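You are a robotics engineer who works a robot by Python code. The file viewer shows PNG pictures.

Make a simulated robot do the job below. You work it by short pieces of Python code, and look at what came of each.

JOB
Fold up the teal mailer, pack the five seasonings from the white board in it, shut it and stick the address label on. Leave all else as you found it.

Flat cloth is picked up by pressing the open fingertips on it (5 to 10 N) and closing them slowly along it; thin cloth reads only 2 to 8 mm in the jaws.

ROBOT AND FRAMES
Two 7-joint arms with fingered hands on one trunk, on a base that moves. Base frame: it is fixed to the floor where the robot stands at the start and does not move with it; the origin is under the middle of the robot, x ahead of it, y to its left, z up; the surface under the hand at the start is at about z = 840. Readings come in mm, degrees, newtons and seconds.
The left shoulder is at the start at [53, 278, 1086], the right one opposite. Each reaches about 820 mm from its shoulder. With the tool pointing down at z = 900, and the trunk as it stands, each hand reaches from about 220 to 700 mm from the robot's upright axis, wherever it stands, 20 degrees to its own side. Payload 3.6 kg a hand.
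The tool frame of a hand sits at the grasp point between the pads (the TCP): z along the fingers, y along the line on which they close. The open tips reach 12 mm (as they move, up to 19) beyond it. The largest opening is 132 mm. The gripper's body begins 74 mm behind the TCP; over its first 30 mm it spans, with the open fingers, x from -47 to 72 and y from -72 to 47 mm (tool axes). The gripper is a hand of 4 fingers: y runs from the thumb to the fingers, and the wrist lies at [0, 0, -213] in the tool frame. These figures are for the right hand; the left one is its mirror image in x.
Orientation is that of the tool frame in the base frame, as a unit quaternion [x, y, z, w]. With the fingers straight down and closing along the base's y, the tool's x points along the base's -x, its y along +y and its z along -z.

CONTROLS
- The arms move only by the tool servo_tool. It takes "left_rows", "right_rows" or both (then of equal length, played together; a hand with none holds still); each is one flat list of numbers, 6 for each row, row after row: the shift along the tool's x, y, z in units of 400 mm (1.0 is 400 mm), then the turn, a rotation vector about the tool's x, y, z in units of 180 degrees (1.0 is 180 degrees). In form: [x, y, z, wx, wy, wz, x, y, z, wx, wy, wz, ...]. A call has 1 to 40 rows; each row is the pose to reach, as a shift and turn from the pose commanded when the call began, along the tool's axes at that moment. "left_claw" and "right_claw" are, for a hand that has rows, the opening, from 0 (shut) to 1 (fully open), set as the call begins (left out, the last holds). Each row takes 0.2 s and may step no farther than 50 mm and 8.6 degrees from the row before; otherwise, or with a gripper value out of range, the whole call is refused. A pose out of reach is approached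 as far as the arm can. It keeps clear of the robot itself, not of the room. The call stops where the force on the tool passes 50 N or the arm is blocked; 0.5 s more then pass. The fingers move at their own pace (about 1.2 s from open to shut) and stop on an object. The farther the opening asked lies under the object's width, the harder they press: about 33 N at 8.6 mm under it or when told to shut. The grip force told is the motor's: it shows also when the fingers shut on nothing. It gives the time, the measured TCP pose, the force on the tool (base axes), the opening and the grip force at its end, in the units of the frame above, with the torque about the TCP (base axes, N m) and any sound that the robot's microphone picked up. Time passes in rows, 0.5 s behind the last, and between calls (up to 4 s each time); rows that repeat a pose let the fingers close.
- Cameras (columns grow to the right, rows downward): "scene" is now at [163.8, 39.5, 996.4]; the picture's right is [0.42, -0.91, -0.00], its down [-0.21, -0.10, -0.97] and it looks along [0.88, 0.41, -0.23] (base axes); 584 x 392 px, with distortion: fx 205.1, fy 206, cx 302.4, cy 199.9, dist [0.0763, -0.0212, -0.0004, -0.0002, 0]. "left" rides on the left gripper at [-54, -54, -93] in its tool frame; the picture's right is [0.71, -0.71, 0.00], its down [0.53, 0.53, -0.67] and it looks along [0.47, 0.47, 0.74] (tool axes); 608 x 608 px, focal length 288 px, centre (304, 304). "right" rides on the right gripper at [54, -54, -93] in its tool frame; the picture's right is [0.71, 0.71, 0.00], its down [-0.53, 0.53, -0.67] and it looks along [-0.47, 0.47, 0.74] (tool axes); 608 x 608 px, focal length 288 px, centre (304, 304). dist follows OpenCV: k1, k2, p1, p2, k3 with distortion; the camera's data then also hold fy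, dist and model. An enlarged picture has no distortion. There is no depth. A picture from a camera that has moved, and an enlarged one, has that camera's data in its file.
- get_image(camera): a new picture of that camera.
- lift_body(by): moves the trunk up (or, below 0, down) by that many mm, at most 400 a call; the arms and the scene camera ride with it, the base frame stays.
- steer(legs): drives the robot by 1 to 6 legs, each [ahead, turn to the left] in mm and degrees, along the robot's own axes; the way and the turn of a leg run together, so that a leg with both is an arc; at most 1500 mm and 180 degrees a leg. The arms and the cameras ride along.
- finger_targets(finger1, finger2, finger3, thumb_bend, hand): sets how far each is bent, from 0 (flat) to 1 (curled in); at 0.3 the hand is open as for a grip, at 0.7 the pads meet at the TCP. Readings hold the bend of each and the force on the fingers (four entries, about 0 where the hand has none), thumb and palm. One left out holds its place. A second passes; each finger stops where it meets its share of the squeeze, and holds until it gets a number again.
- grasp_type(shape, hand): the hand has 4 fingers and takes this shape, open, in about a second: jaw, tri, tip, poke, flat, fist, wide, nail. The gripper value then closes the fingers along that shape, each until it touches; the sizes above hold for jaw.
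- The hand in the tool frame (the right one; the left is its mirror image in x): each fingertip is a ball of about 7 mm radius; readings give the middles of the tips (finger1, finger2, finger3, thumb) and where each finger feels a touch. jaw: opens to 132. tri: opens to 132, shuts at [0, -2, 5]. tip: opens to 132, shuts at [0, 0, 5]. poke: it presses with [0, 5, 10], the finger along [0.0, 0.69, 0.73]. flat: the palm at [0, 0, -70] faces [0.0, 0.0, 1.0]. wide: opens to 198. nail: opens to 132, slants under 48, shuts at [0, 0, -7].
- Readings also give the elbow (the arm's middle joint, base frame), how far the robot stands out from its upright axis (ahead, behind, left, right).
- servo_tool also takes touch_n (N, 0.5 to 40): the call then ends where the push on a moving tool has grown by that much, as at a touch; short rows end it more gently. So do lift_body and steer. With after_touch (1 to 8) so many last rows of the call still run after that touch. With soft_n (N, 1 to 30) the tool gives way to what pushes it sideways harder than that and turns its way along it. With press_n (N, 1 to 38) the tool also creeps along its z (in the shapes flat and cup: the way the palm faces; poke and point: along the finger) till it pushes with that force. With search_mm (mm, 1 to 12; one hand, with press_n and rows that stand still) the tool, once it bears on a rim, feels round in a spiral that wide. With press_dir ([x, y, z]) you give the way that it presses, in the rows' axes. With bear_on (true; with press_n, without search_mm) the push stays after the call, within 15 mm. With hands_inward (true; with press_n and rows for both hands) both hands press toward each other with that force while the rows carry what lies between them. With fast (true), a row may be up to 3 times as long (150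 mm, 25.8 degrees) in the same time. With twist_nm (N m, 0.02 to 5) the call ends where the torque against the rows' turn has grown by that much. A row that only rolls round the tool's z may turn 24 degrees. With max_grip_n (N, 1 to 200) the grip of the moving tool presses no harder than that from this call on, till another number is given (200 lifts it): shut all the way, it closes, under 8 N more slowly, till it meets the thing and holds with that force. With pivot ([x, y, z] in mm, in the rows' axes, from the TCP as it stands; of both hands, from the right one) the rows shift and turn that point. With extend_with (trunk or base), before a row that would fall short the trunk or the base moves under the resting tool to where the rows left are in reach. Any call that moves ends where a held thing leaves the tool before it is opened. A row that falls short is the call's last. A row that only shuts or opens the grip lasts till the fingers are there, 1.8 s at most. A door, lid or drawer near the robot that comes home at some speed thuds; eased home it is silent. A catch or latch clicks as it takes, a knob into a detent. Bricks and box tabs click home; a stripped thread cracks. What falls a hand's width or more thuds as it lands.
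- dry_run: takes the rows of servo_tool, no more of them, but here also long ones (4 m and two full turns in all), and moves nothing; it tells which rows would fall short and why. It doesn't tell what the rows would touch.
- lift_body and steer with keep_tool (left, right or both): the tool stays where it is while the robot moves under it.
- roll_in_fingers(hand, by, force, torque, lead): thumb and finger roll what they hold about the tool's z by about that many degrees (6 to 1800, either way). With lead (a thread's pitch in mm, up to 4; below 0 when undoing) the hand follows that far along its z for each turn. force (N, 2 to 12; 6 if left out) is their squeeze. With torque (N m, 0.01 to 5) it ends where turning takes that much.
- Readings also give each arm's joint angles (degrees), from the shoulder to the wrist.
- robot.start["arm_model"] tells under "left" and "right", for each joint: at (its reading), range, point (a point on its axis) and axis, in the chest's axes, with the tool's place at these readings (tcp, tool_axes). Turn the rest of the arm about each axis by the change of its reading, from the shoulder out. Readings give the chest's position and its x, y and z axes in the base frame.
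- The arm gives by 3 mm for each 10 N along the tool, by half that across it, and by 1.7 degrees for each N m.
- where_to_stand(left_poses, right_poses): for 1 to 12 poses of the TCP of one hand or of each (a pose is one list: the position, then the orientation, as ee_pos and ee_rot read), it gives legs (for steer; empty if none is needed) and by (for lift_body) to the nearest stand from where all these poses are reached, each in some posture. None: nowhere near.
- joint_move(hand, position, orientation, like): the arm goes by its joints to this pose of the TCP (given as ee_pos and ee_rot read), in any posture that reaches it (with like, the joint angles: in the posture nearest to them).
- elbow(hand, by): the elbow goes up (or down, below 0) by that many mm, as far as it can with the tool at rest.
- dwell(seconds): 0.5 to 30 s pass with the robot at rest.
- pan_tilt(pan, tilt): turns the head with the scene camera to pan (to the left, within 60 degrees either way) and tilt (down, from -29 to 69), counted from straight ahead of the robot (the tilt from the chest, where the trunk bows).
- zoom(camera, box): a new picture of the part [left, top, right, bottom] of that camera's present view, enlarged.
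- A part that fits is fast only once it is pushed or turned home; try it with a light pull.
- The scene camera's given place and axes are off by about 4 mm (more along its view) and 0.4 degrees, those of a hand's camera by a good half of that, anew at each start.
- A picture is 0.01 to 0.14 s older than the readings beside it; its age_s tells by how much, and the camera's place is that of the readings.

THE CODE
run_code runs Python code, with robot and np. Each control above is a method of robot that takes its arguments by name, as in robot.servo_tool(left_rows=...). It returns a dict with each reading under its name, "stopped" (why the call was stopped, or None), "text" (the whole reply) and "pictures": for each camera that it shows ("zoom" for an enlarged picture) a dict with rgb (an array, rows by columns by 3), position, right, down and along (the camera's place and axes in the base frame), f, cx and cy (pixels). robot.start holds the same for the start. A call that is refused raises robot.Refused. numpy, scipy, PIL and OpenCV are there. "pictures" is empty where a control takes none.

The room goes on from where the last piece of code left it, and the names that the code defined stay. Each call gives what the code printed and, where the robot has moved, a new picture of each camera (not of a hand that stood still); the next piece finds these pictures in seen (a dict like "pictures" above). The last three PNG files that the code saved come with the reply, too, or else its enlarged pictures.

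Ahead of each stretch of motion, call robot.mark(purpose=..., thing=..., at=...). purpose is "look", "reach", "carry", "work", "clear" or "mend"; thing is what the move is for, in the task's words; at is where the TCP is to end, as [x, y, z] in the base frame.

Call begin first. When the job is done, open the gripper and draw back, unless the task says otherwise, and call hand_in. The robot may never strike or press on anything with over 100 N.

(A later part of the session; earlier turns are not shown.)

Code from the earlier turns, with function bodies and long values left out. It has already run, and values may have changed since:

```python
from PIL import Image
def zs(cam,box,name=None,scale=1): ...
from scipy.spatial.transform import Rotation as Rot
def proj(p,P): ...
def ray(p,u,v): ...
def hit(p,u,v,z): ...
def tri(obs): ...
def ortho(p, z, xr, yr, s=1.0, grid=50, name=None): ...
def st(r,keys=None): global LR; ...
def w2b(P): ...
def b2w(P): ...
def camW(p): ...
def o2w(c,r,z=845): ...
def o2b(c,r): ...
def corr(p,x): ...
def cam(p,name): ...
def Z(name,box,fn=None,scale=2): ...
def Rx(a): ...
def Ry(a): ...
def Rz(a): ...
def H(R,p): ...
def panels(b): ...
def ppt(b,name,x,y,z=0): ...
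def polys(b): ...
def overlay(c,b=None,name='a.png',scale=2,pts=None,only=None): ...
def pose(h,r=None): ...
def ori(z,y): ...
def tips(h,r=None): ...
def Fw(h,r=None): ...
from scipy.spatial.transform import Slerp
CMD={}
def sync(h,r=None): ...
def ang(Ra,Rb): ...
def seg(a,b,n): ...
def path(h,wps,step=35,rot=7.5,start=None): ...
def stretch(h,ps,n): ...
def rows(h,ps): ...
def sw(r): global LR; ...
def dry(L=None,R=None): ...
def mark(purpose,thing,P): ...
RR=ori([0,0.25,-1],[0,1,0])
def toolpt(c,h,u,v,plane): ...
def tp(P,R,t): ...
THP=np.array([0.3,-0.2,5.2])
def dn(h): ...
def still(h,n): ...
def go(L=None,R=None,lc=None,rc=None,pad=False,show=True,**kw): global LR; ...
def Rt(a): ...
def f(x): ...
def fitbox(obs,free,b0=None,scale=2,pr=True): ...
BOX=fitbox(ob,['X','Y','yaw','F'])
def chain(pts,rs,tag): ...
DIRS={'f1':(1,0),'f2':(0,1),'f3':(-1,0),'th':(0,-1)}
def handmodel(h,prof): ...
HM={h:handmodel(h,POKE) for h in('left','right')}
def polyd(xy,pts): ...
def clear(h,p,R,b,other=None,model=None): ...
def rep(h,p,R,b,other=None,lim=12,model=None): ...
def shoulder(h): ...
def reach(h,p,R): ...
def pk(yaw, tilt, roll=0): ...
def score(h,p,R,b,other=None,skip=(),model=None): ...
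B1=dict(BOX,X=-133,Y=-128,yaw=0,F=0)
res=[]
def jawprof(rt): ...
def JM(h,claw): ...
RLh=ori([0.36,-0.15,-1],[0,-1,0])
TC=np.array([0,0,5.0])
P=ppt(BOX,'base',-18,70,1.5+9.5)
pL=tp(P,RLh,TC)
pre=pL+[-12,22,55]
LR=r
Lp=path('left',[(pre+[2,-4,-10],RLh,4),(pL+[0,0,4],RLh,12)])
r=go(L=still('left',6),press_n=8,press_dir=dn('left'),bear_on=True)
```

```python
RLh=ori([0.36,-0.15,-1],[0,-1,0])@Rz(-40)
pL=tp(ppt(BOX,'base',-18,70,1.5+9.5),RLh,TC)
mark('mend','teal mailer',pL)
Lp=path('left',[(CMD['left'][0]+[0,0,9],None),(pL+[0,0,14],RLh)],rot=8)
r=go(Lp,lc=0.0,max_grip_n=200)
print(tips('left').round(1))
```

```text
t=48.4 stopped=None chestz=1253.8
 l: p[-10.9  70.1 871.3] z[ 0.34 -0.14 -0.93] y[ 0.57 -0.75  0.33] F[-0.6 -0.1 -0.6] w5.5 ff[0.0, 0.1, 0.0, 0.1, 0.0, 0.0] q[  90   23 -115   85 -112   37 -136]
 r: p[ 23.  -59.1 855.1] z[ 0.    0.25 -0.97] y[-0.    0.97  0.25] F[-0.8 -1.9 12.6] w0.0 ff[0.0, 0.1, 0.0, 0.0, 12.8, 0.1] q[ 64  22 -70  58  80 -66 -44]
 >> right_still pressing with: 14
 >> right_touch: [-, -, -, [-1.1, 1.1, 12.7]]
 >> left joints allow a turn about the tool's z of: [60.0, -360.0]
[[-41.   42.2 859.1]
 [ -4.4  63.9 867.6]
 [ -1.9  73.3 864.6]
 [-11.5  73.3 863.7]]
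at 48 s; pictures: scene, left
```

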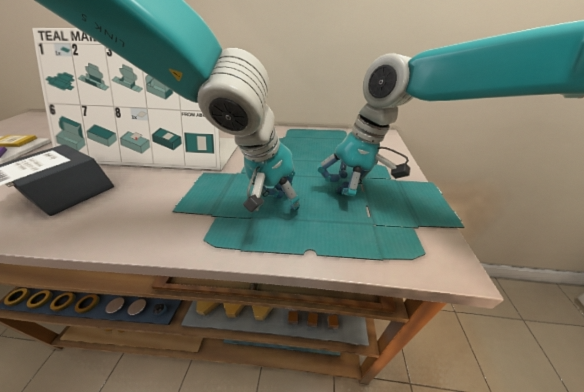

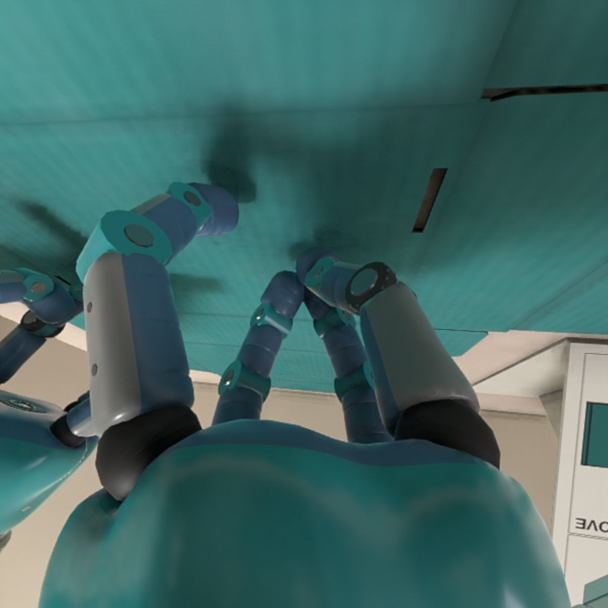

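```python
r=robot.get_image(camera='left');print(r.keys());print(r['text'])
print(LR['left_fingertips'],LR['left_bend'],LR['left_gripper_force'])
Image.fromarray(r['pictures']['left']['rgb']).save('a.png')
```

```text
dict_keys(['stopped', 'text', 'taken', 'pictures'])
taken
[[-42.5, -0.1, 4.9], [0.2, 7.2, 6.6], [7.6, 0.5, 8.9], [0.3, -5.2, 6.4]] [0.49, 0.69, 0.68, 0.7] 0.2
at 48 s; pictures: a.png
```

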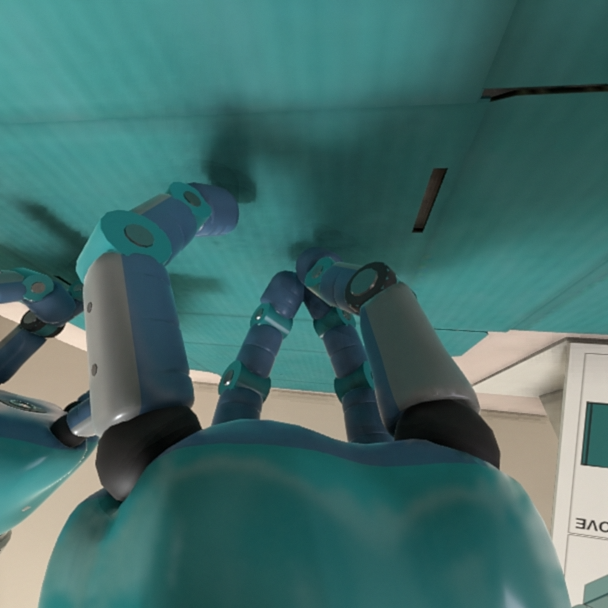

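```python
mark('mend','teal mailer',pL)
r=go(path('left',[(pL+[0,0,11],RLh,0.8)]),lc=0.06)
print(tips('left').round(1),LR['left_fingertips'])
```

```text
t=49.8 stopped=None chestz=1253.8
 l: p[-13.6  69.7 868.5] z[ 0.34 -0.15 -0.93] y[ 0.57 -0.76  0.32] F[-0.7  0.6 -0.4] w7.0 ff[0.0, 0.1, 0.0, 0.1, 0.1, 0.1] q[  90   23 -116   84 -112   37 -136]
 r: p[ 23.  -59.1 854.7] z[ 0.    0.25 -0.97] y[-0.    0.97  0.25] F[-0.3 -3.3 14.4] w0.0 ff[0.0, 0.0, 0.0, 0.0, 14.3, 0.1] q[ 64  22 -70  58  80 -66 -44]
 >> right_still pressing with: 14
 >> right_touch: [-, -, -, [-1.1, 0.6, 11.8]]
 >> left joints allow a turn about the tool's z of: [60.0, -360.0]
[[-20.2  62.6 862. ]
 [ -5.6  60.7 867.5]
 [ -3.5  76.1 865.4]
 [-17.6  76.6 860.4]] [[-10.6, -0.5, 4.9], [0.1, 11.1, 5.0], [11.1, -0.1, 5.4], [0.0, -10.1, 5.2]]
at 50 s; pictures: scene, left
```

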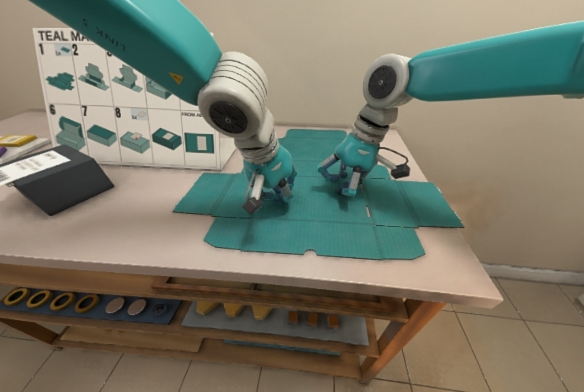

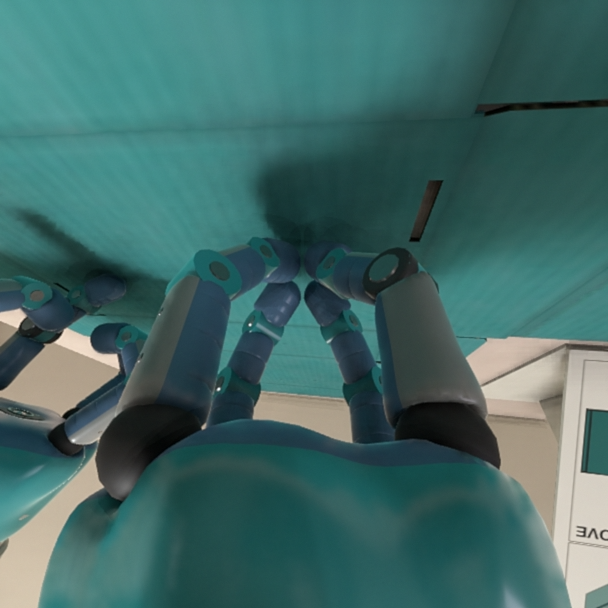

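```python
mark('reach','teal mailer',pL)
r=go(L=path('left',[(pL+[0,0,3],RLh,4)])+[(pL+[0,0,3],RLh)]*4,press_n=8,press_dir=dn('left'),bear_on=True)
print(tips('left').round(1))
def dragpath(h,b0,b1,n,dz=0):
    p,R=CMD[h];o=[]
    for t in np.arange(1,n+1)/n:
        s=0.35*t+0.65*(3*t*t-2*t**3)
        c0=np.array([b0['X'],b0['Y'],0]);c=c0+s*np.array([b1['X']-b0['X'],b1['Y']-b0['Y'],0]);Q=Rz(s*(b1['yaw']-b0['yaw']))
        o.append((c+Q@(p-c0)+[0,0,dz*min(1,t*n)],Q@R))
    return o
B1=dict(BOX,X=-133,Y=-128,yaw=0,F=0)
Lp=dragpath('left',BOX,B1,14);Rp=dragpath('right',BOX,B1,14,dz=2.0)
dry(Lp,Rp)
if LR['stopped'] is None and 5<Fw('left')[2]<13:
    mark('carry','teal mailer',Lp[-1][0])
    r=go(Lp,Rp)
    c2=Z('scene',[180,140,584,392]);overlay(c2,B1,'b.png');
```

```text
t=51.7 stopped=None chestz=1253.7
 l: p[-10.4  71.7 857. ] z[ 0.34 -0.14 -0.93] y[ 0.56 -0.76  0.32] F[-1.6  0.7  9.7] w7.2 ff[2.3, 0.1, 0.0, 0.1, 7.4, 0.0] q[  88   22 -116   83 -112   36 -137]
 r: p[ 22.9 -59.  855.1] z[ 0.01  0.24 -0.97] y[-0.    0.97  0.24] F[ 0.2 -1.2 13.1] w0.0 ff[0.0, 0.0, 0.1, 0.0, 12.8, 0.1] q[ 64  22 -70  58  80 -66 -44]
 >> left_mean force: [-1.64, -0.15, 9.0]
 >> left_still pressing with: 8
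 >> left_touch: [[-7.9, -3.8, 11.0], -, -, [-4.2, -9.3, 11.5]]
 >> right_mean force: [1.2, -1.54, 13.34]
 >> right_still pressing with: 14
 >> right_touch: [-, -, -, [0.1, 1.3, 12.3]]
 >> left joints allow a turn about the tool's z of: [60.0, -360.0]
[[-15.9  64.9 850.7]
 [ -2.4  62.6 855.9]
 [ -0.3  78.  854. ]
 [-13.1  77.2 850. ]]
every row is in reach
left fingertips at the last pose, as now bent (base frame): [[445.0, -154.0, 847.0], [459.0, -150.0, 852.0], [455.0, -135.0, 850.0], [443.0, -141.0, 847.0]]
right fingertips at the last pose, as now bent (base frame): [[512.0, -266.0, 876.0], [522.0, -242.0, 881.0], [547.0, -252.0, 876.0], [526.0, -252.0, 845.0]]
t=55.0 stopped=None chestz=1254.7
 l: p[-147.1  -55.9  858.6] z[ 0.34 -0.12 -0.93] y[ 0.59 -0.75  0.31] F[ 2.7  4.5 11.2] w7.8 ff[0.0, 0.0, 0.1, 0.0, 13.0, 0.1] q[  89    4 -110   92 -124   56 -109]
 r: p[-112.6 -183.1  855.7] z[-0.    0.25 -0.97] y[-0.03  0.97  0.25] F[3.6 2.3 8.9] w0.0 ff[0.0, 0.0, 0.0, 0.1, 9.7, 0.0] q[ 50  54 -72 106  71 -62 -29]
 >> left_touch: [-, -, -, [-3.5, -11.8, 13.0]]
 >> right_touch: [-, -, -, [0.7, 1.8, 13.3]]
 >> left joints allow a turn about the tool's z of: [40.0, -320.0]
 >> right joints allow a turn about the tool's z of: [250.0, -150.0]
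at 55 s; pictures: scene, right, left, b.png
```

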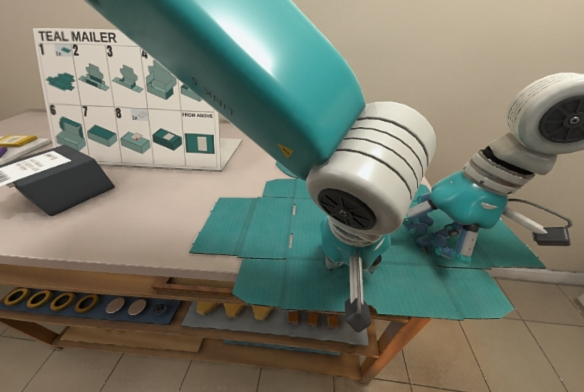

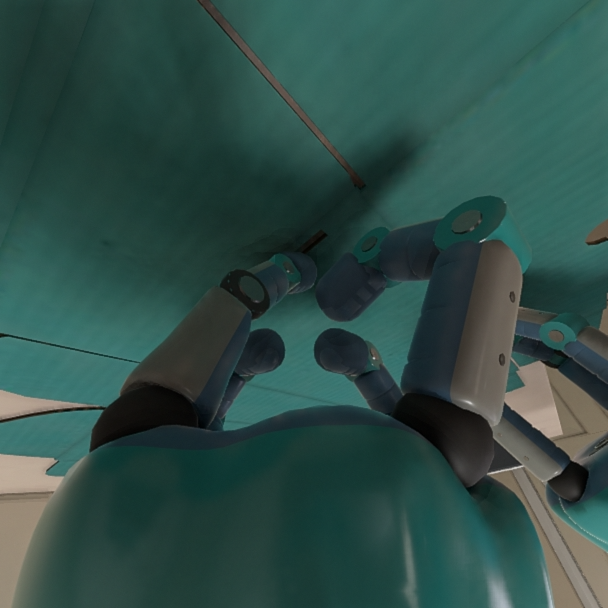

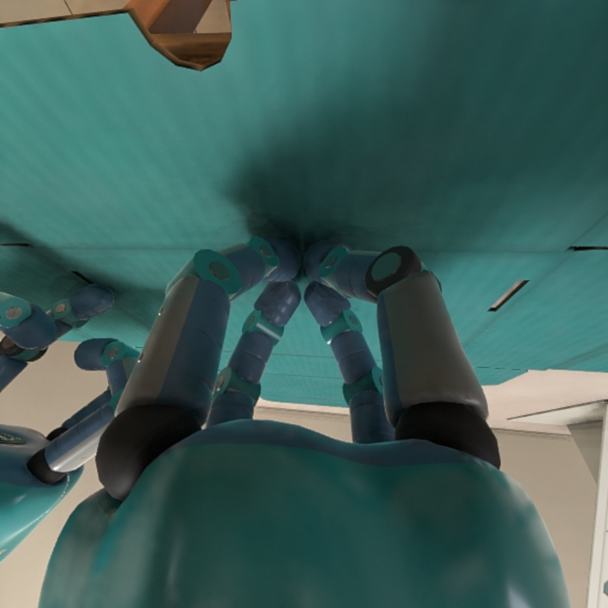

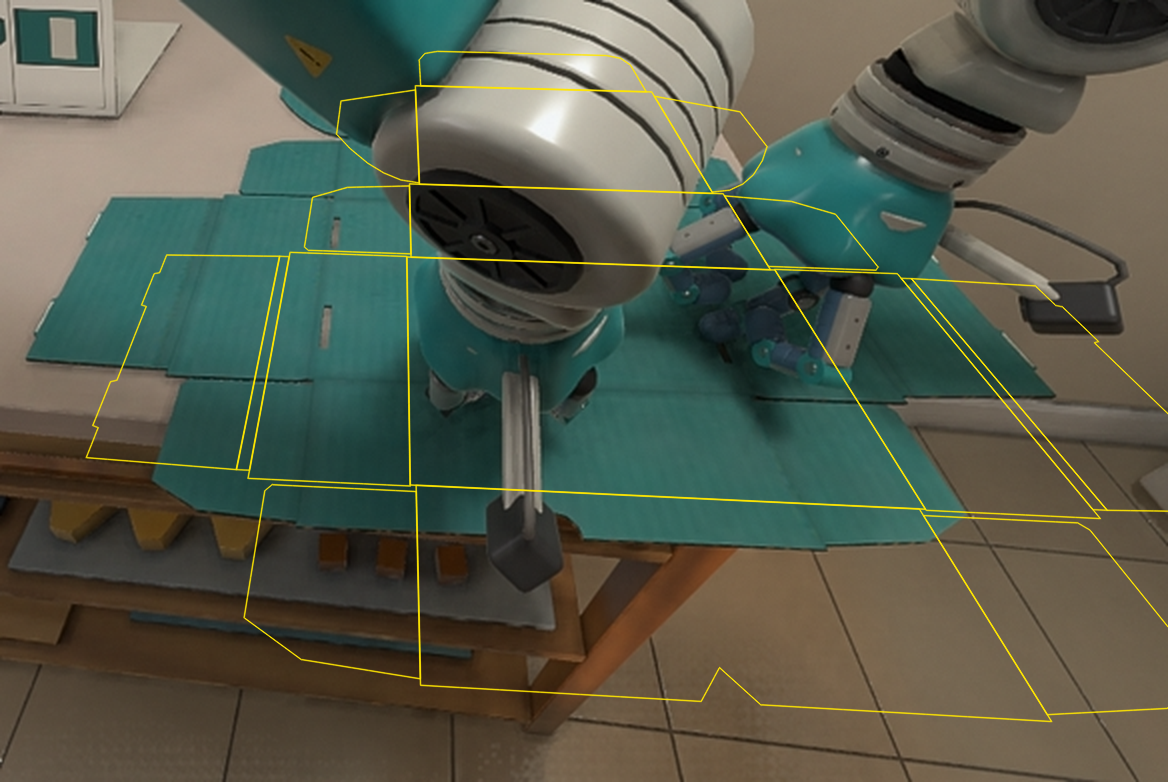

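```python
ob=[(c2,(27,358),('iL',-70,278.3,1.5)),(c2,(112,198),('iL',70,278.3,1.5)),(c2,(1055,395),('iR',-70,-278.3,1.5)),(c2,(826,549),('F',-153,-116.5,1.5)),(c2,(153,478),('eFL',-134,188,1.5)),(c2,(326,326),('base',-40,113.3,1.5)),(c2,(906,403),('sR',-76.5,-197,1.5))]
BOX=fitbox(ob,['X','Y','yaw','F','sR'],dict(BOX,X=-70,Y=-70))
overlay(cam(seen['right'],'right'),BOX,'a.png',1.5);overlay(cam(seen['left'],'left'),BOX,'b.png',1.5);
print(tips('left').round(1),tips('right').round(1))
```

```text
{'X': -77.4, 'Y': -73.4, 'yaw': 0.3, 'F': 0.4, 'sR': 0.5} res [-0.  1.  1. -0.  0.  1.  0.  0. -0. -0. -0.  0. -1. -2.]
[[-153.9  -64.2  851.5]
 [-138.7  -64.7  857.4]
 [-137.1  -49.2  855.6]
 [-151.9  -49.   851.8]] [[-131.1 -190.9  881.3]
 [-113.5 -171.1  886.7]
 [ -94.1 -189.5  881.4]
 [-112.3 -181.9  850.9]]
at 55 s; pictures: a.png, b.png
```

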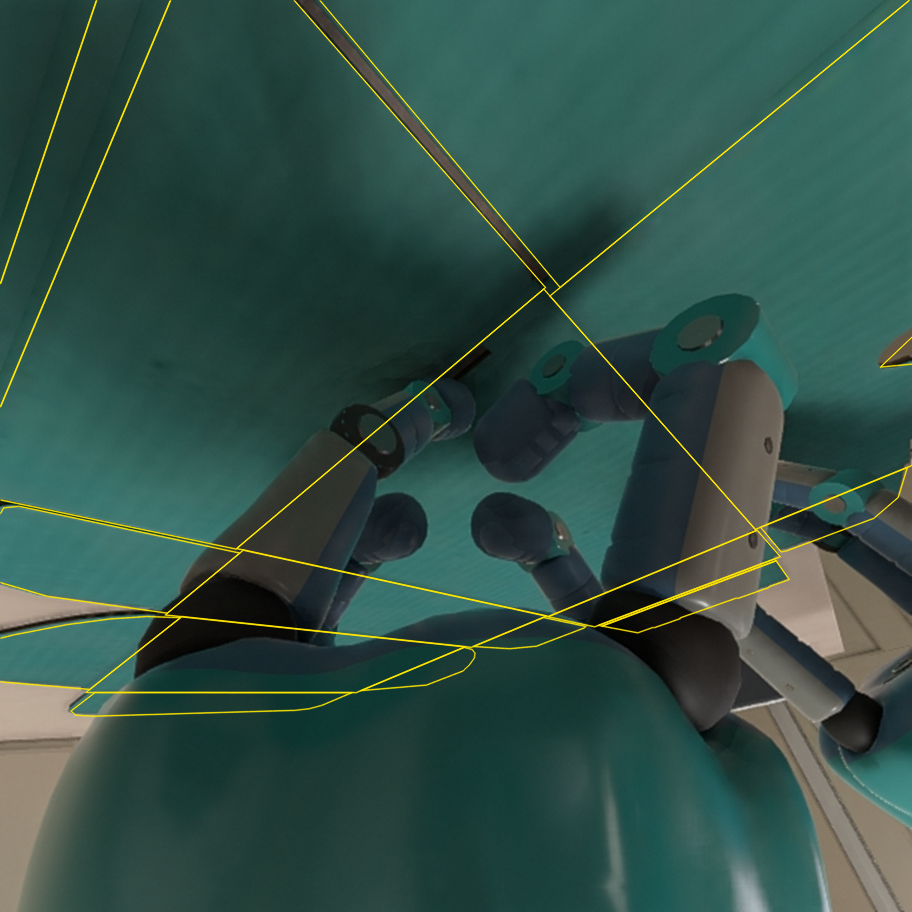

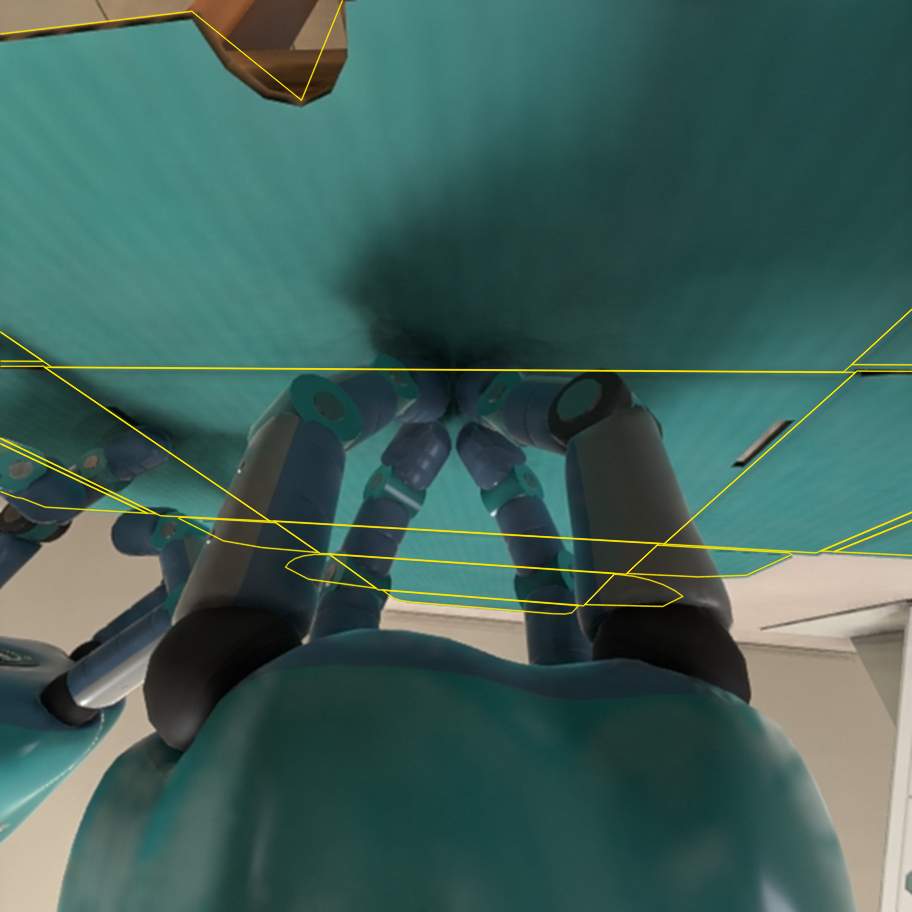

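```python
HM['left']=JM('left',0.06)
RLp=ori([0.36,0.02,-1],[0.6,-0.75,0.3])
F1=np.array([-10.6,-0.5,4.9])
pL=tp(ppt(BOX,'base',85.5,197,-1.5+7+3),RLp,F1)
pR=tp(ppt(BOX,'base',83,-225,0.5),RR,THP)
print(pL,pR,rep('left',pL,RLp,BOX),'|',rep('right',pR,RR,BOX))
Lp=path('left',[(CMD['left'][0]+[6,6,16],None),(pL+[-10,-10,16],RLp),(pL+[0,0,8],RLp),(pL,RLp)])
Rp=path('right',[(CMD['right'][0]+[4,-4,16],None),(pR+[-6,6,24],RR),(pR+[2,0,12],RR),(pR,RR)])
mark('reach','teal mailer',pL)
r=go(Lp,Rp)
r=go(path('left',[(CMD['left'][0]+[0,0,-7],None,1.2)]),touch_n=2)
print(tips('left').round(1),tips('right').round(1))
overlay(cam(seen['right'],'right'),None,'a.png',1);
c1=Z('left',[200,170,420,360]);overlay(c1,BOX,'a.png',1.3);c1=Z('right',[190,170,410,360]);overlay(c1,BOX,'b.png',1.3);
```

```text
[ 13.12782626 130.62582674 857.52216243] [   7.07695412 -299.02948751  847.09324813] table/f1d:2.6 table/thd:3.2 eBL/f1d:3.6 sL/f1d:4.1 eBL/f2d:6.9 tL/f1d:7.5 table/f2d:7.8 | iR/thd:4.2 iR/thm:6.4
t=57.4 stopped=None chestz=1253.7
 l: p[  9.6 128.6 854.7] z[ 0.33  0.01 -0.94] y[ 0.63 -0.74  0.21] F[-1.2  1.6  3.9] w8.0 ff[1.6, 0.0, 0.1, 0.0, 3.1, 0.0] q[  88   24 -117   79 -108   42 -142]
 r: p[   2.9 -304.6  843.3] z[-0.01  0.24 -0.97] y[0.01 0.97 0.24] F[-0.4  0.9  0.8] w0.0 ff[0.1, 0.1, 0.1, 0.0, 0.3, 0.0] q[ 51  52 -66  71  90 -64 -64]
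 >> left_touch: [[-9.2, -4.0, 12.2], -, -, [-4.2, -11.7, 11.9]]
 >> left joints allow a turn about the tool's z of: [30.0, -360.0]
 >> right joints allow a turn about the tool's z of: [230.0, -100.0]
t=58.5 stopped=stopped in row 3 (left hand): the force on the tool changed by as much as was asked; the commanded pose now lies on the row's line, as far along as the tool got chestz=1253.6
 l: p[ 11.2 129.5 856. ] z[ 0.33  0.01 -0.94] y[ 0.63 -0.74  0.21] F[-0.8  1.7  4.3] w7.3 ff[0.7, 0.1, 0.0, 0.1, 3.3, 0.0] q[  88   24 -117   79 -108   42 -143]
 r: p[   4.1 -304.5  842.6] z[-0.01  0.24 -0.97] y[0.01 0.97 0.24] F[-0.9  0.2  0.3] w0.0 ff[0.1, 0.1, 0.0, 0.0, 0.1, 0.0] q[ 51  52 -66  71  90 -64 -64]
 >> left_touch: [[-9.8, -4.7, 12.2], -, -, [-3.8, -11.7, 13.1]]
 >> left joints allow a turn about the tool's z of: [30.0, -360.0]
 >> stopped in row 3 (left hand): the force on the tool changed by as much as was asked; the commanded pose now lies on the row's line, as far along as the tool got
[[  5.2 122.6 848.4]
 [ 20.  121.4 853.7]
 [ 20.7 137.  853.7]
 [  6.7 137.3 849.7]] [[ -14.3 -311.4  868.5]
 [   4.1 -292.2  873.5]
 [  22.8 -311.3  868.1]
 [   4.4 -303.3  837.7]]
at 59 s; pictures: scene, right, left, a.png, b.png
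```

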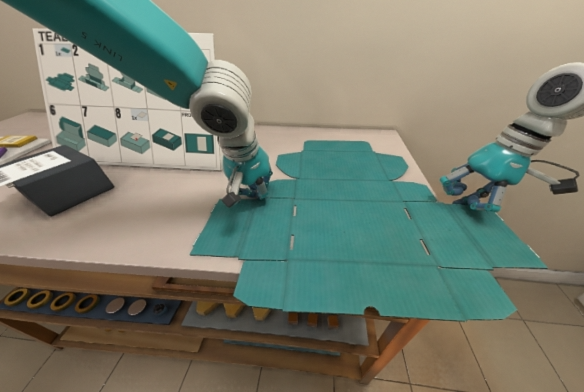

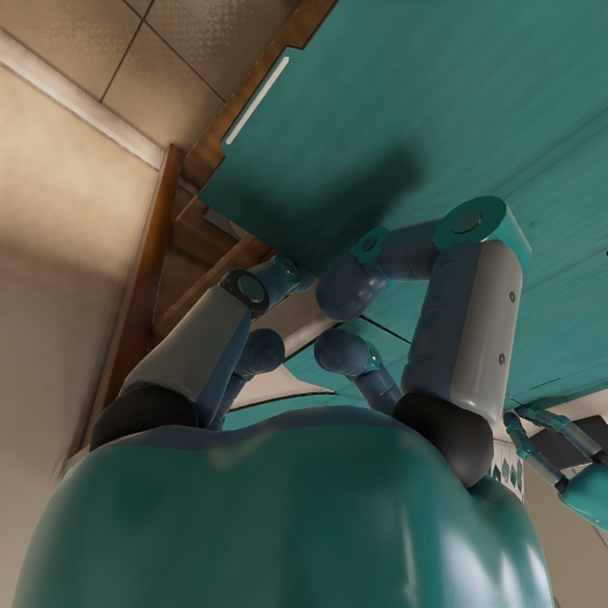

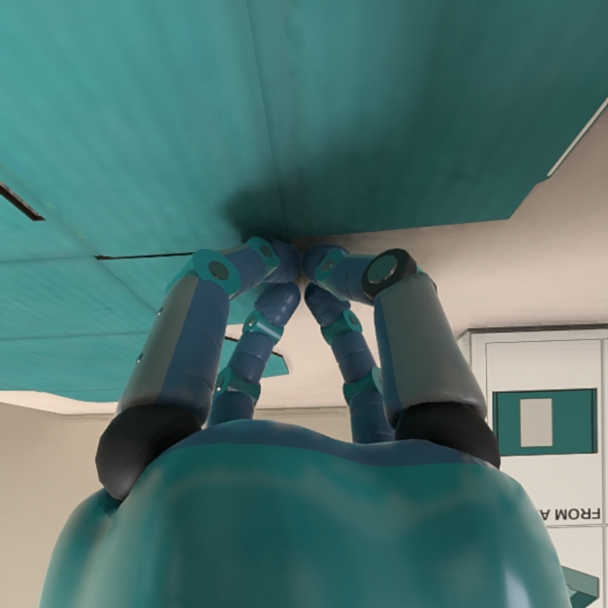

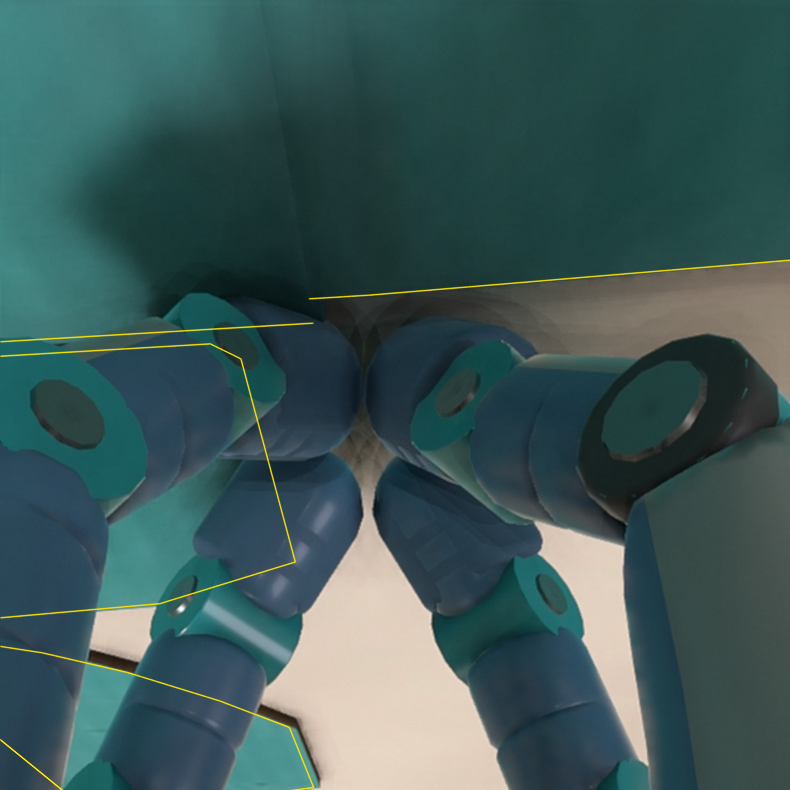

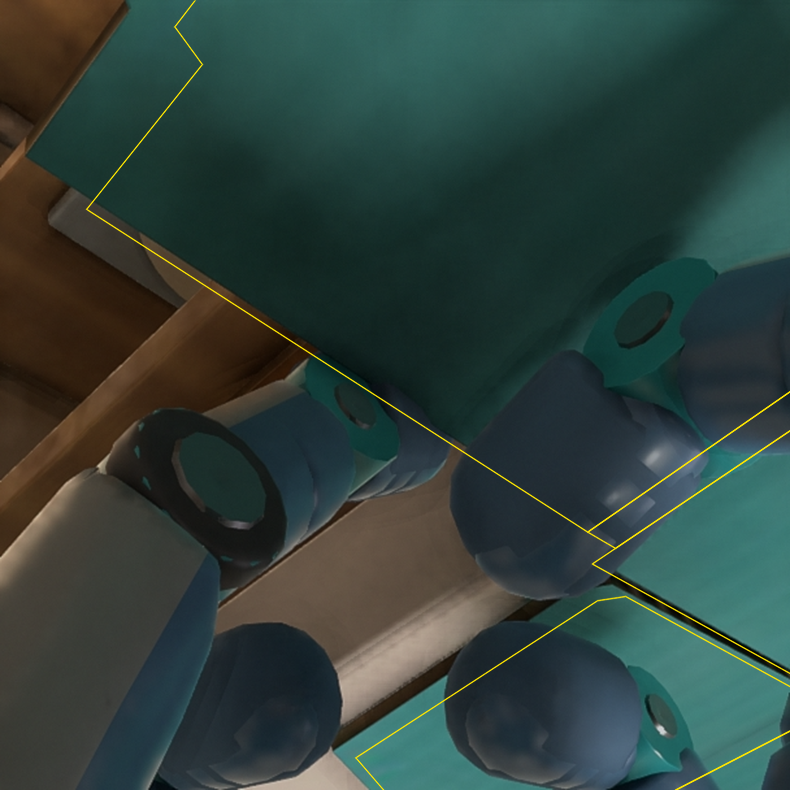

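```python
def go(L=None,R=None,lc=None,rc=None,pad=False,show=True,**kw):
    P={h:v for h,v in(('left',L),('right',R)) if v is not None}
    n=max(len(v) for v in P.values())
    a={}
    for h in P:
        P[h]=P[h]+[P[h][-1]]*(n-len(P[h])) if pad else stretch(h,P[h],n)
        a[h+'_rows']=rows(h,P[h])
    if lc is not None:a['left_claw']=lc
    if rc is not None:a['right_claw']=rc
    r=robot.servo_tool(**a,**kw)
    global LR
    LR=r
    for h in ('left','right'):
        F=Fw(h,r);p,Rm=pose(h,r)
        if np.linalg.norm(F)<2.2: CMD[h]=(p,Rm);continue
        if h not in P: 
            if h+'_still pressing with' in r: CMD[h]=(np.array([*CMD[h][0][:2],p[2]-0.45*F[2]]),CMD[h][1])
            continue
        if r['stopped'] is not None or 'soft_n' in kw: sync(h,r)
        elif 'press_n' in kw:
            d=CMD[h][1]@np.array(kw.get('press_dir',[0,0,1.0]));t=P[h][-1][0]
            CMD[h]=(t+d*((p-t)@d-0.45*(F@d)),P[h][-1][1])
        else: CMD[h]=P[h][-1]
    if show: sw(r)
    return r
def ease(h,p1,R1=None,n=6):
    p,R=CMD[h];R1=R if R1 is None else R1;sl=Slerp([0,1],Rot.from_matrix([R,R1]))
    return [(p+(np.asarray(p1,float)-p)*s,sl(s).as_matrix()) for s in [0.35*t+0.65*(3*t*t-2*t**3) for t in np.arange(1,n+1)/n]]
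pl=CMD['left'][0]+[-58,-61,1.0];pr=CMD['right'][0]+[-59.5,-58,2]
mark('carry','teal mailer',pl)
r=go(ease('left',pl,n=10),ease('right',pr,n=10))
c2=Z('scene',[180,140,584,392]);overlay(c2,dict(B1,X=-135,Y=-133),'b.png');
```

```text
t=61.0 stopped=None chestz=1253.6
 l: p[-47.   68.2 856. ] z[ 0.33  0.01 -0.94] y[ 0.63 -0.74  0.21] F[ 0.7 -0.3  2.6] w7.1 ff[2.7, 0.1, 0.0, 0.0, 0.4, 0.0] q[  90   18 -115   88 -115   49 -127]
 r: p[ -53.2 -360.9  845.1] z[-0.01  0.24 -0.97] y[0.01 0.97 0.24] F[0.1 0.6 0. ] w0.0 ff[0.0, 0.1, 0.0, 0.0, 0.1, 0.0] q[ 43  65 -64  85  90 -61 -65]
 >> left_touch: [[-12.0, 1.9, 10.9], -, -, [-4.6, -12.3, 12.5]]
 >> left joints allow a turn about the tool's z of: [50.0, -340.0]
 >> right joints allow a turn about the tool's z of: [230.0, -100.0]
at 61 s; pictures: scene, right, left, b.png
```

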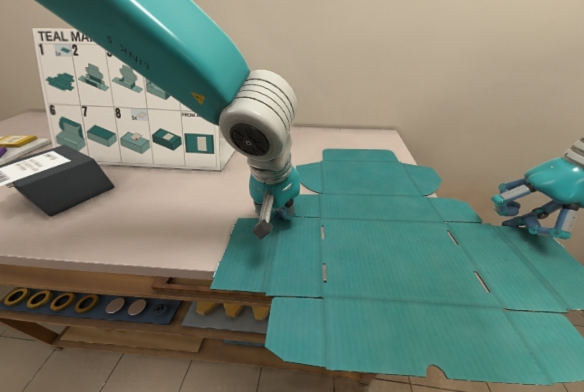

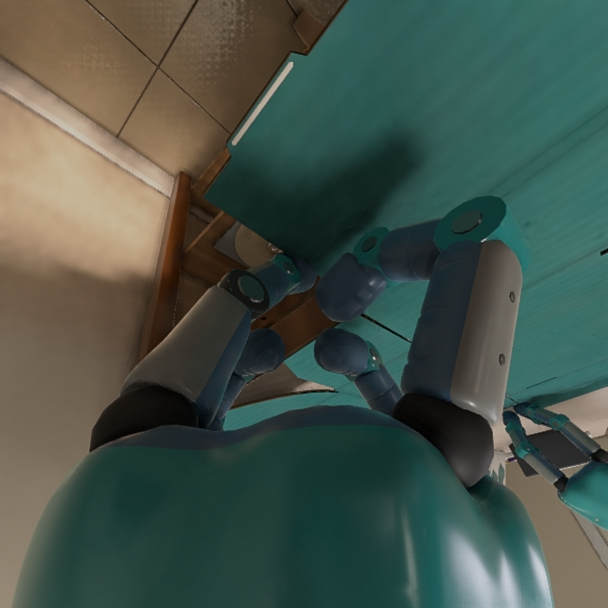

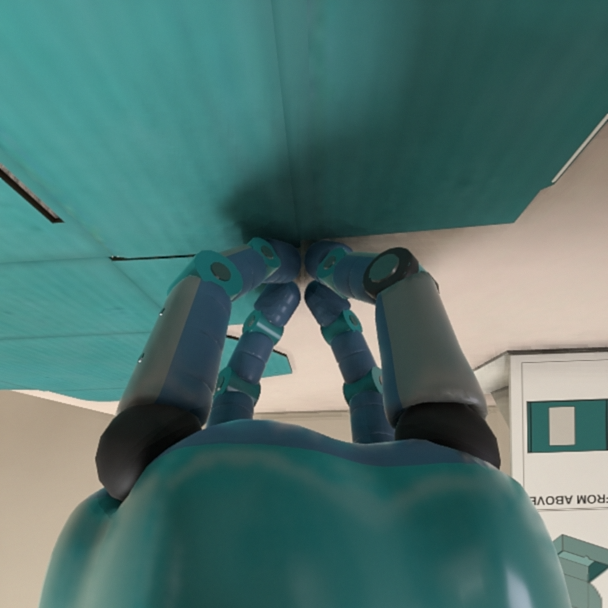

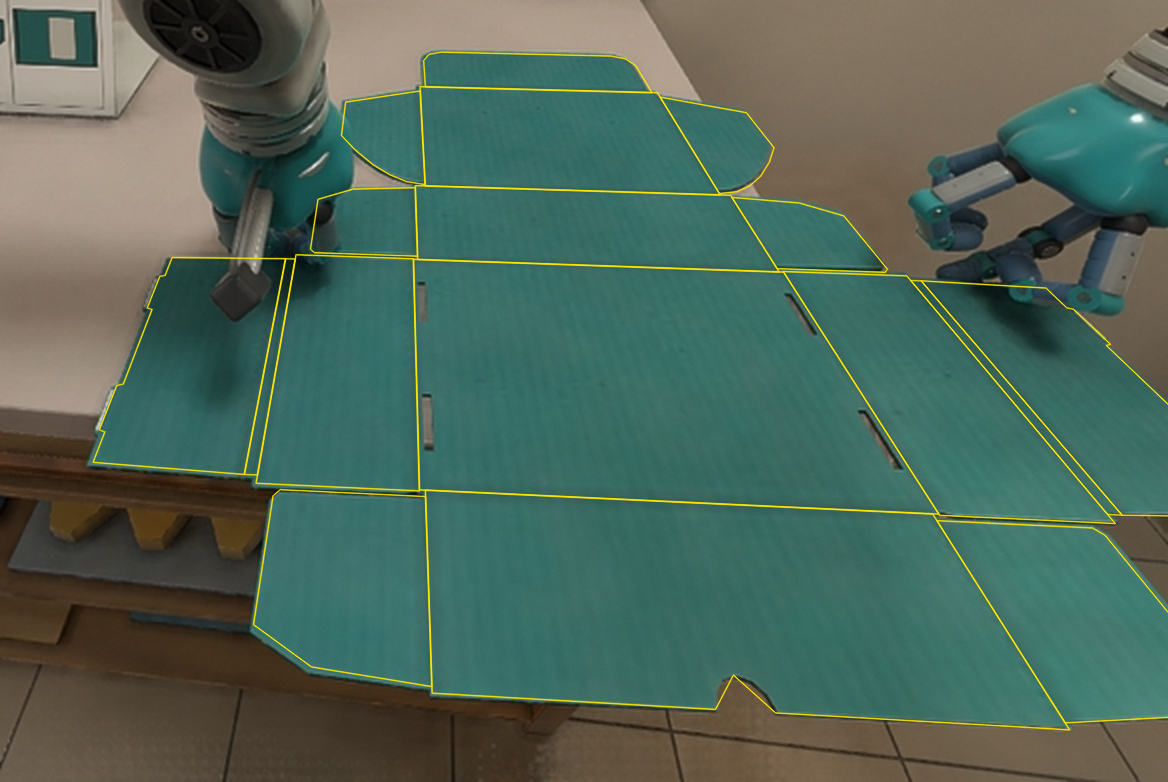

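```python
BOX.update(X=-135.5,Y=-132.3,yaw=0,F=0,sR=0)
RLh=ori([0.38,-0.25,-1],[0.6,-0.75,0.3])
pHL=tp(ppt(BOX,'base',-12,80,1.5+11),RLh,TC)
for a in(0,105,115,120): print(a,rep('left',pHL,RLh,dict(BOX,B=a),lim=15))
JO={h:JM(h,1.0) for h in('left','right')}
def hookR(yaw,tilt,f,h='right',roll=0):
    k={'th':0,'f1':-90,'f2':180,'f3':90}[f]*(1 if h=='right' else -1)
    return pk(yaw,tilt,roll)@Rz(k)
def ftip(f,rt=73,h='right'):
    dx,dy=DIRS[f];return np.array([dx*rt*(1 if h=='right' else -1),dy*rt,5.0])
for f in('th','f3','f1'):
  for yaw in(45,55,65):
    for tilt in(60,70,80):
        R=hookR(yaw,tilt,f);p=tp(ppt(BOX,'dR',258,-161,-16),R,ftip(f))
        print(f,yaw,tilt,round(reach('right',p,R)),(R@ftip(f)).round(0),rep('right',p,R,BOX,model=JO['right'],lim=9))
```

```text
0 base/thd:-0.6 base/f1d:2.4 table/thd:2.4 base/f3d:5.0 table/f1d:5.4 base/f2d:8.0 table/f3d:8.0
105 base/thd:-0.6 base/f1d:2.4 table/thd:2.4 base/f3d:5.0 table/f1d:5.4 base/f2d:8.0 table/f3d:8.0
115 base/thd:-0.6 base/f1d:2.4 table/thd:2.4 base/f3d:5.0 table/f1d:5.4 tuck/wrist:6.9 base/f2d:8.0
120 tuck/wrist:-13.0 lid/wrist:-1.7 base/thd:-0.6 dL/wrist:0.7 base/f1d:2.4 table/thd:2.4 dL/neck:4.2
th 45 60 567 [-23. -23. -66.] dR/thm:-7.1 dR/thd:-1.8 dR/thp:6.2 table/thd:8.8
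th 45 70 570 [-14. -14. -70.] dR/thm:-4.7 dR/thd:1.0 dR/thp:4.9 table/thd:8.8
th 45 80 581 [ -5.  -5. -73.] eBR/cam:-2.3 dR/thm:-0.4 dR/thd:4.1 dR/thp:6.3 table/thd:8.8
th 55 60 588 [-18. -26. -66.] dR/thm:-6.7 dR/thd:-1.8 table/thd:8.8
th 55 70 595 [-12. -17. -70.] dR/thm:-2.8 dR/thd:1.0 table/thd:8.8
th 55 80 608 [ -4.  -6. -73.] dR/thm:1.3 dR/thd:4.1 table/thd:8.8
th 65 60 611 [-14. -29. -66.] dR/thm:-5.6 dR/thd:-1.8 table/thd:8.8
th 65 70 622 [ -9. -18. -70.] dR/thm:-1.8 dR/thd:1.0 table/thd:8.8
th 65 80 637 [ -3.  -7. -73.] dR/thm:2.1 dR/thd:4.1 table/thd:8.8
f3 45 60 567 [-23. -23. -66.] dR/f3m:-7.1 dR/f3d:-1.8 dR/f3p:6.2 table/f3d:8.8
f3 45 70 570 [-14. -14. -70.] dR/f3m:-4.7 dR/f3d:1.0 dR/f3p:4.9 table/f3d:8.8
f3 45 80 581 [ -5.  -5. -73.] dR/f3m:-0.4 dR/f3d:4.1 dR/f3p:6.3 table/f3d:8.8
f3 55 60 588 [-18. -26. -66.] dR/f3m:-6.7 dR/f3d:-1.8 table/f3d:8.8
f3 55 70 595 [-12. -17. -70.] dR/f3m:-2.8 dR/f3d:1.0 table/f3d:8.8
f3 55 80 608 [ -4.  -6. -73.] dR/f3m:1.3 dR/f3d:4.1 table/f3d:8.8
f3 65 60 611 [-14. -29. -66.] dR/f3m:-5.6 dR/f3d:-1.8 table/f3d:8.8
f3 65 70 622 [ -9. -18. -70.] dR/f3m:-1.8 dR/f3d:1.0 table/f3d:8.8
f3 65 80 637 [ -3.  -7. -73.] dR/f3m:2.1 dR/f3d:4.1 table/f3d:8.8
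f1 45 60 567 [-23. -23. -66.] dR/f1m:-7.1 dR/f1d:-1.8 dR/f1p:6.2 table/f1d:8.8
f1 45 70 570 [-14. -14. -70.] dR/f1m:-4.7 dR/f1d:1.0 dR/f1p:4.9 table/f1d:8.8
f1 45 80 581 [ -5.  -5. -73.] dR/f1m:-0.4 dR/f1d:4.1 dR/f1p:6.3 table/f1d:8.8
f1 55 60 588 [-18. -26. -66.] dR/f1m:-6.7 dR/f1d:-1.8 table/f1d:8.8
f1 55 70 595 [-12. -17. -70.] dR/f1m:-2.8 dR/f1d:1.0 table/f1d:8.8
f1 55 80 608 [ -4.  -6. -73.] dR/f1m:1.3 dR/f1d:4.1 table/f1d:8.8
f1 65 60 611 [-14. -29. -66.] dR/f1m:-5.6 dR/f1d:-1.8 table/f1d:8.8
f1 65 70 622 [ -9. -18. -70.] dR/f1m:-1.8 dR/f1d:1.0 table/f1d:8.8
f1 65 80 637 [ -3.  -7. -73.] dR/f1m:2.1 dR/f1d:4.1 table/f1d:8.8
at 61 s; pictures: none, as the robot has not moved
```

```python
THO=ftip('th')
Rk=hookR(50,72,'th');pk0=tp(ppt(BOX,'dR',258,-160,-19),Rk,THO)
print(round(reach('right',pk0,Rk)),rep('right',pk0,Rk,BOX,model=JO['right'],lim=15))
pre=pk0+[-8,-34,-2]
print(round(reach('right',pre,Rk)),rep('right',pre,Rk,BOX,model=JO['right'],lim=15))
Rp=path('right',[(CMD['right'][0]+[12,0,22],None),(pre,Rk)],step=25,rot=7)
Lp=path('left',[(CMD['left'][0]+[0,0,14],None),(pHL+[12,14,20],RLh,18),(pHL+[0,0,6],RLh,10)])
d=dry(Lp,Rp)
if 'every row' in d['text']:
    mark('reach','teal mailer',pre)
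    r=go(Lp,Rp)
    r=go(L=still('left',7),press_n=13,press_dir=dn('left'),bear_on=True)
    r=robot.grasp_type(shape='jaw',hand='right')
    r=robot.pan_tilt(pan=-24,tilt=40);sw(r);sync('right')
    c2=Z('scene',[250,90,480,250]);overlay(c2,BOX,'b.png');
```

```text
586 dR/thm:-1.3 dR/thd:4.6 dR/thp:6.0 table/thd:7.8 eBR/cam:11.4
590 
every row is in reach
left fingertips at the last pose, as now bent (base frame): [[442.0, -148.0, 857.0], [455.0, -144.0, 863.0], [452.0, -130.0, 859.0], [439.0, -134.0, 853.0]]
right fingertips at the last pose, as now bent (base frame): [[769.0, -306.0, 900.0], [789.0, -307.0, 918.0], [805.0, -318.0, 900.0], [797.0, -283.0, 890.0]]
t=63.9 stopped=None chestz=1254.0
 l: p[-150.7  -52.   862.1] z[ 0.34 -0.23 -0.91] y[ 0.56 -0.73  0.39] F[-0.4 -1.   0.1] w7.0 ff[0.0, 0.1, 0.0, 0.0, 0.0, 0.0] q[  87    9 -109   98 -132   53 -105]
 r: p[ 123.8 -312.9  890.1] z[ 0.61  0.73 -0.31] y[0.2  0.23 0.95] F[0.2 0.2 0.6] w0.0 ff[0.1, 0.0, 0.0, 0.0, 0.0, 0.0] q[  36   37  -27   40  133  -50 -100]
 >> left joints allow a turn about the tool's z of: [50.0, -330.0]
 >> right joints allow a turn about the tool's z of: [280.0, -70.0]
t=65.8 stopped=None chestz=1254.2
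 l: p[-152.8  -51.7  856. ] z[ 0.35 -0.23 -0.91] y[ 0.56 -0.73  0.4 ] F[ 0.3  0.3 13.2] w7.8 ff[2.1, 0.0, 0.1, 0.1, 11.9, 0.0] q[  86    8 -109   97 -133   53 -105]
 r: p[ 123.2 -313.1  890.7] z[ 0.61  0.73 -0.31] y[0.2  0.24 0.95] F[0.2 0.2 0.2] w0.0 ff[0.0, 0.0, 0.0, 0.0, 0.0, 0.0] q[  36   37  -27   40  133  -50 -100]
 >> left_mean force: [-1.15, 0.78, 9.98]
 >> left_still pressing with: 13
 >> left_touch: [[-7.8, -3.8, 11.0], -, -, [-4.5, -8.6, 11.3]]
 >> right_mean force: [-0.06, 0.06, -0.04]
 >> left joints allow a turn about the tool's z of: [50.0, -330.0]
t=67.9 stopped=None chestz=1254.2
 l: p[-151.4  -54.1  857.6] z[ 0.35 -0.23 -0.91] y[ 0.56 -0.73  0.4 ] F[ 0.9 -1.9 14.8] w7.6 ff[1.5, 0.0, 0.0, 0.0, 13.1, 0.0] q[  86    8 -109   97 -133   53 -105]
 r: p[ 123.3 -313.4  890.6] z[ 0.61  0.73 -0.31] y[0.2  0.24 0.95] F[ 0.3 -0.8  0. ] w131.9 ff[0.1, 0.0, 0.0, 0.1, 0.0, 0.0] q[  36   37  -27   40  133  -50 -100]
 >> left_still pressing with: 13
 >> left_touch: [[-11.5, -4.0, 13.1], -, -, [-4.2, -10.0, 12.5]]
at 68 s; pictures: scene, right, left, b.png
```

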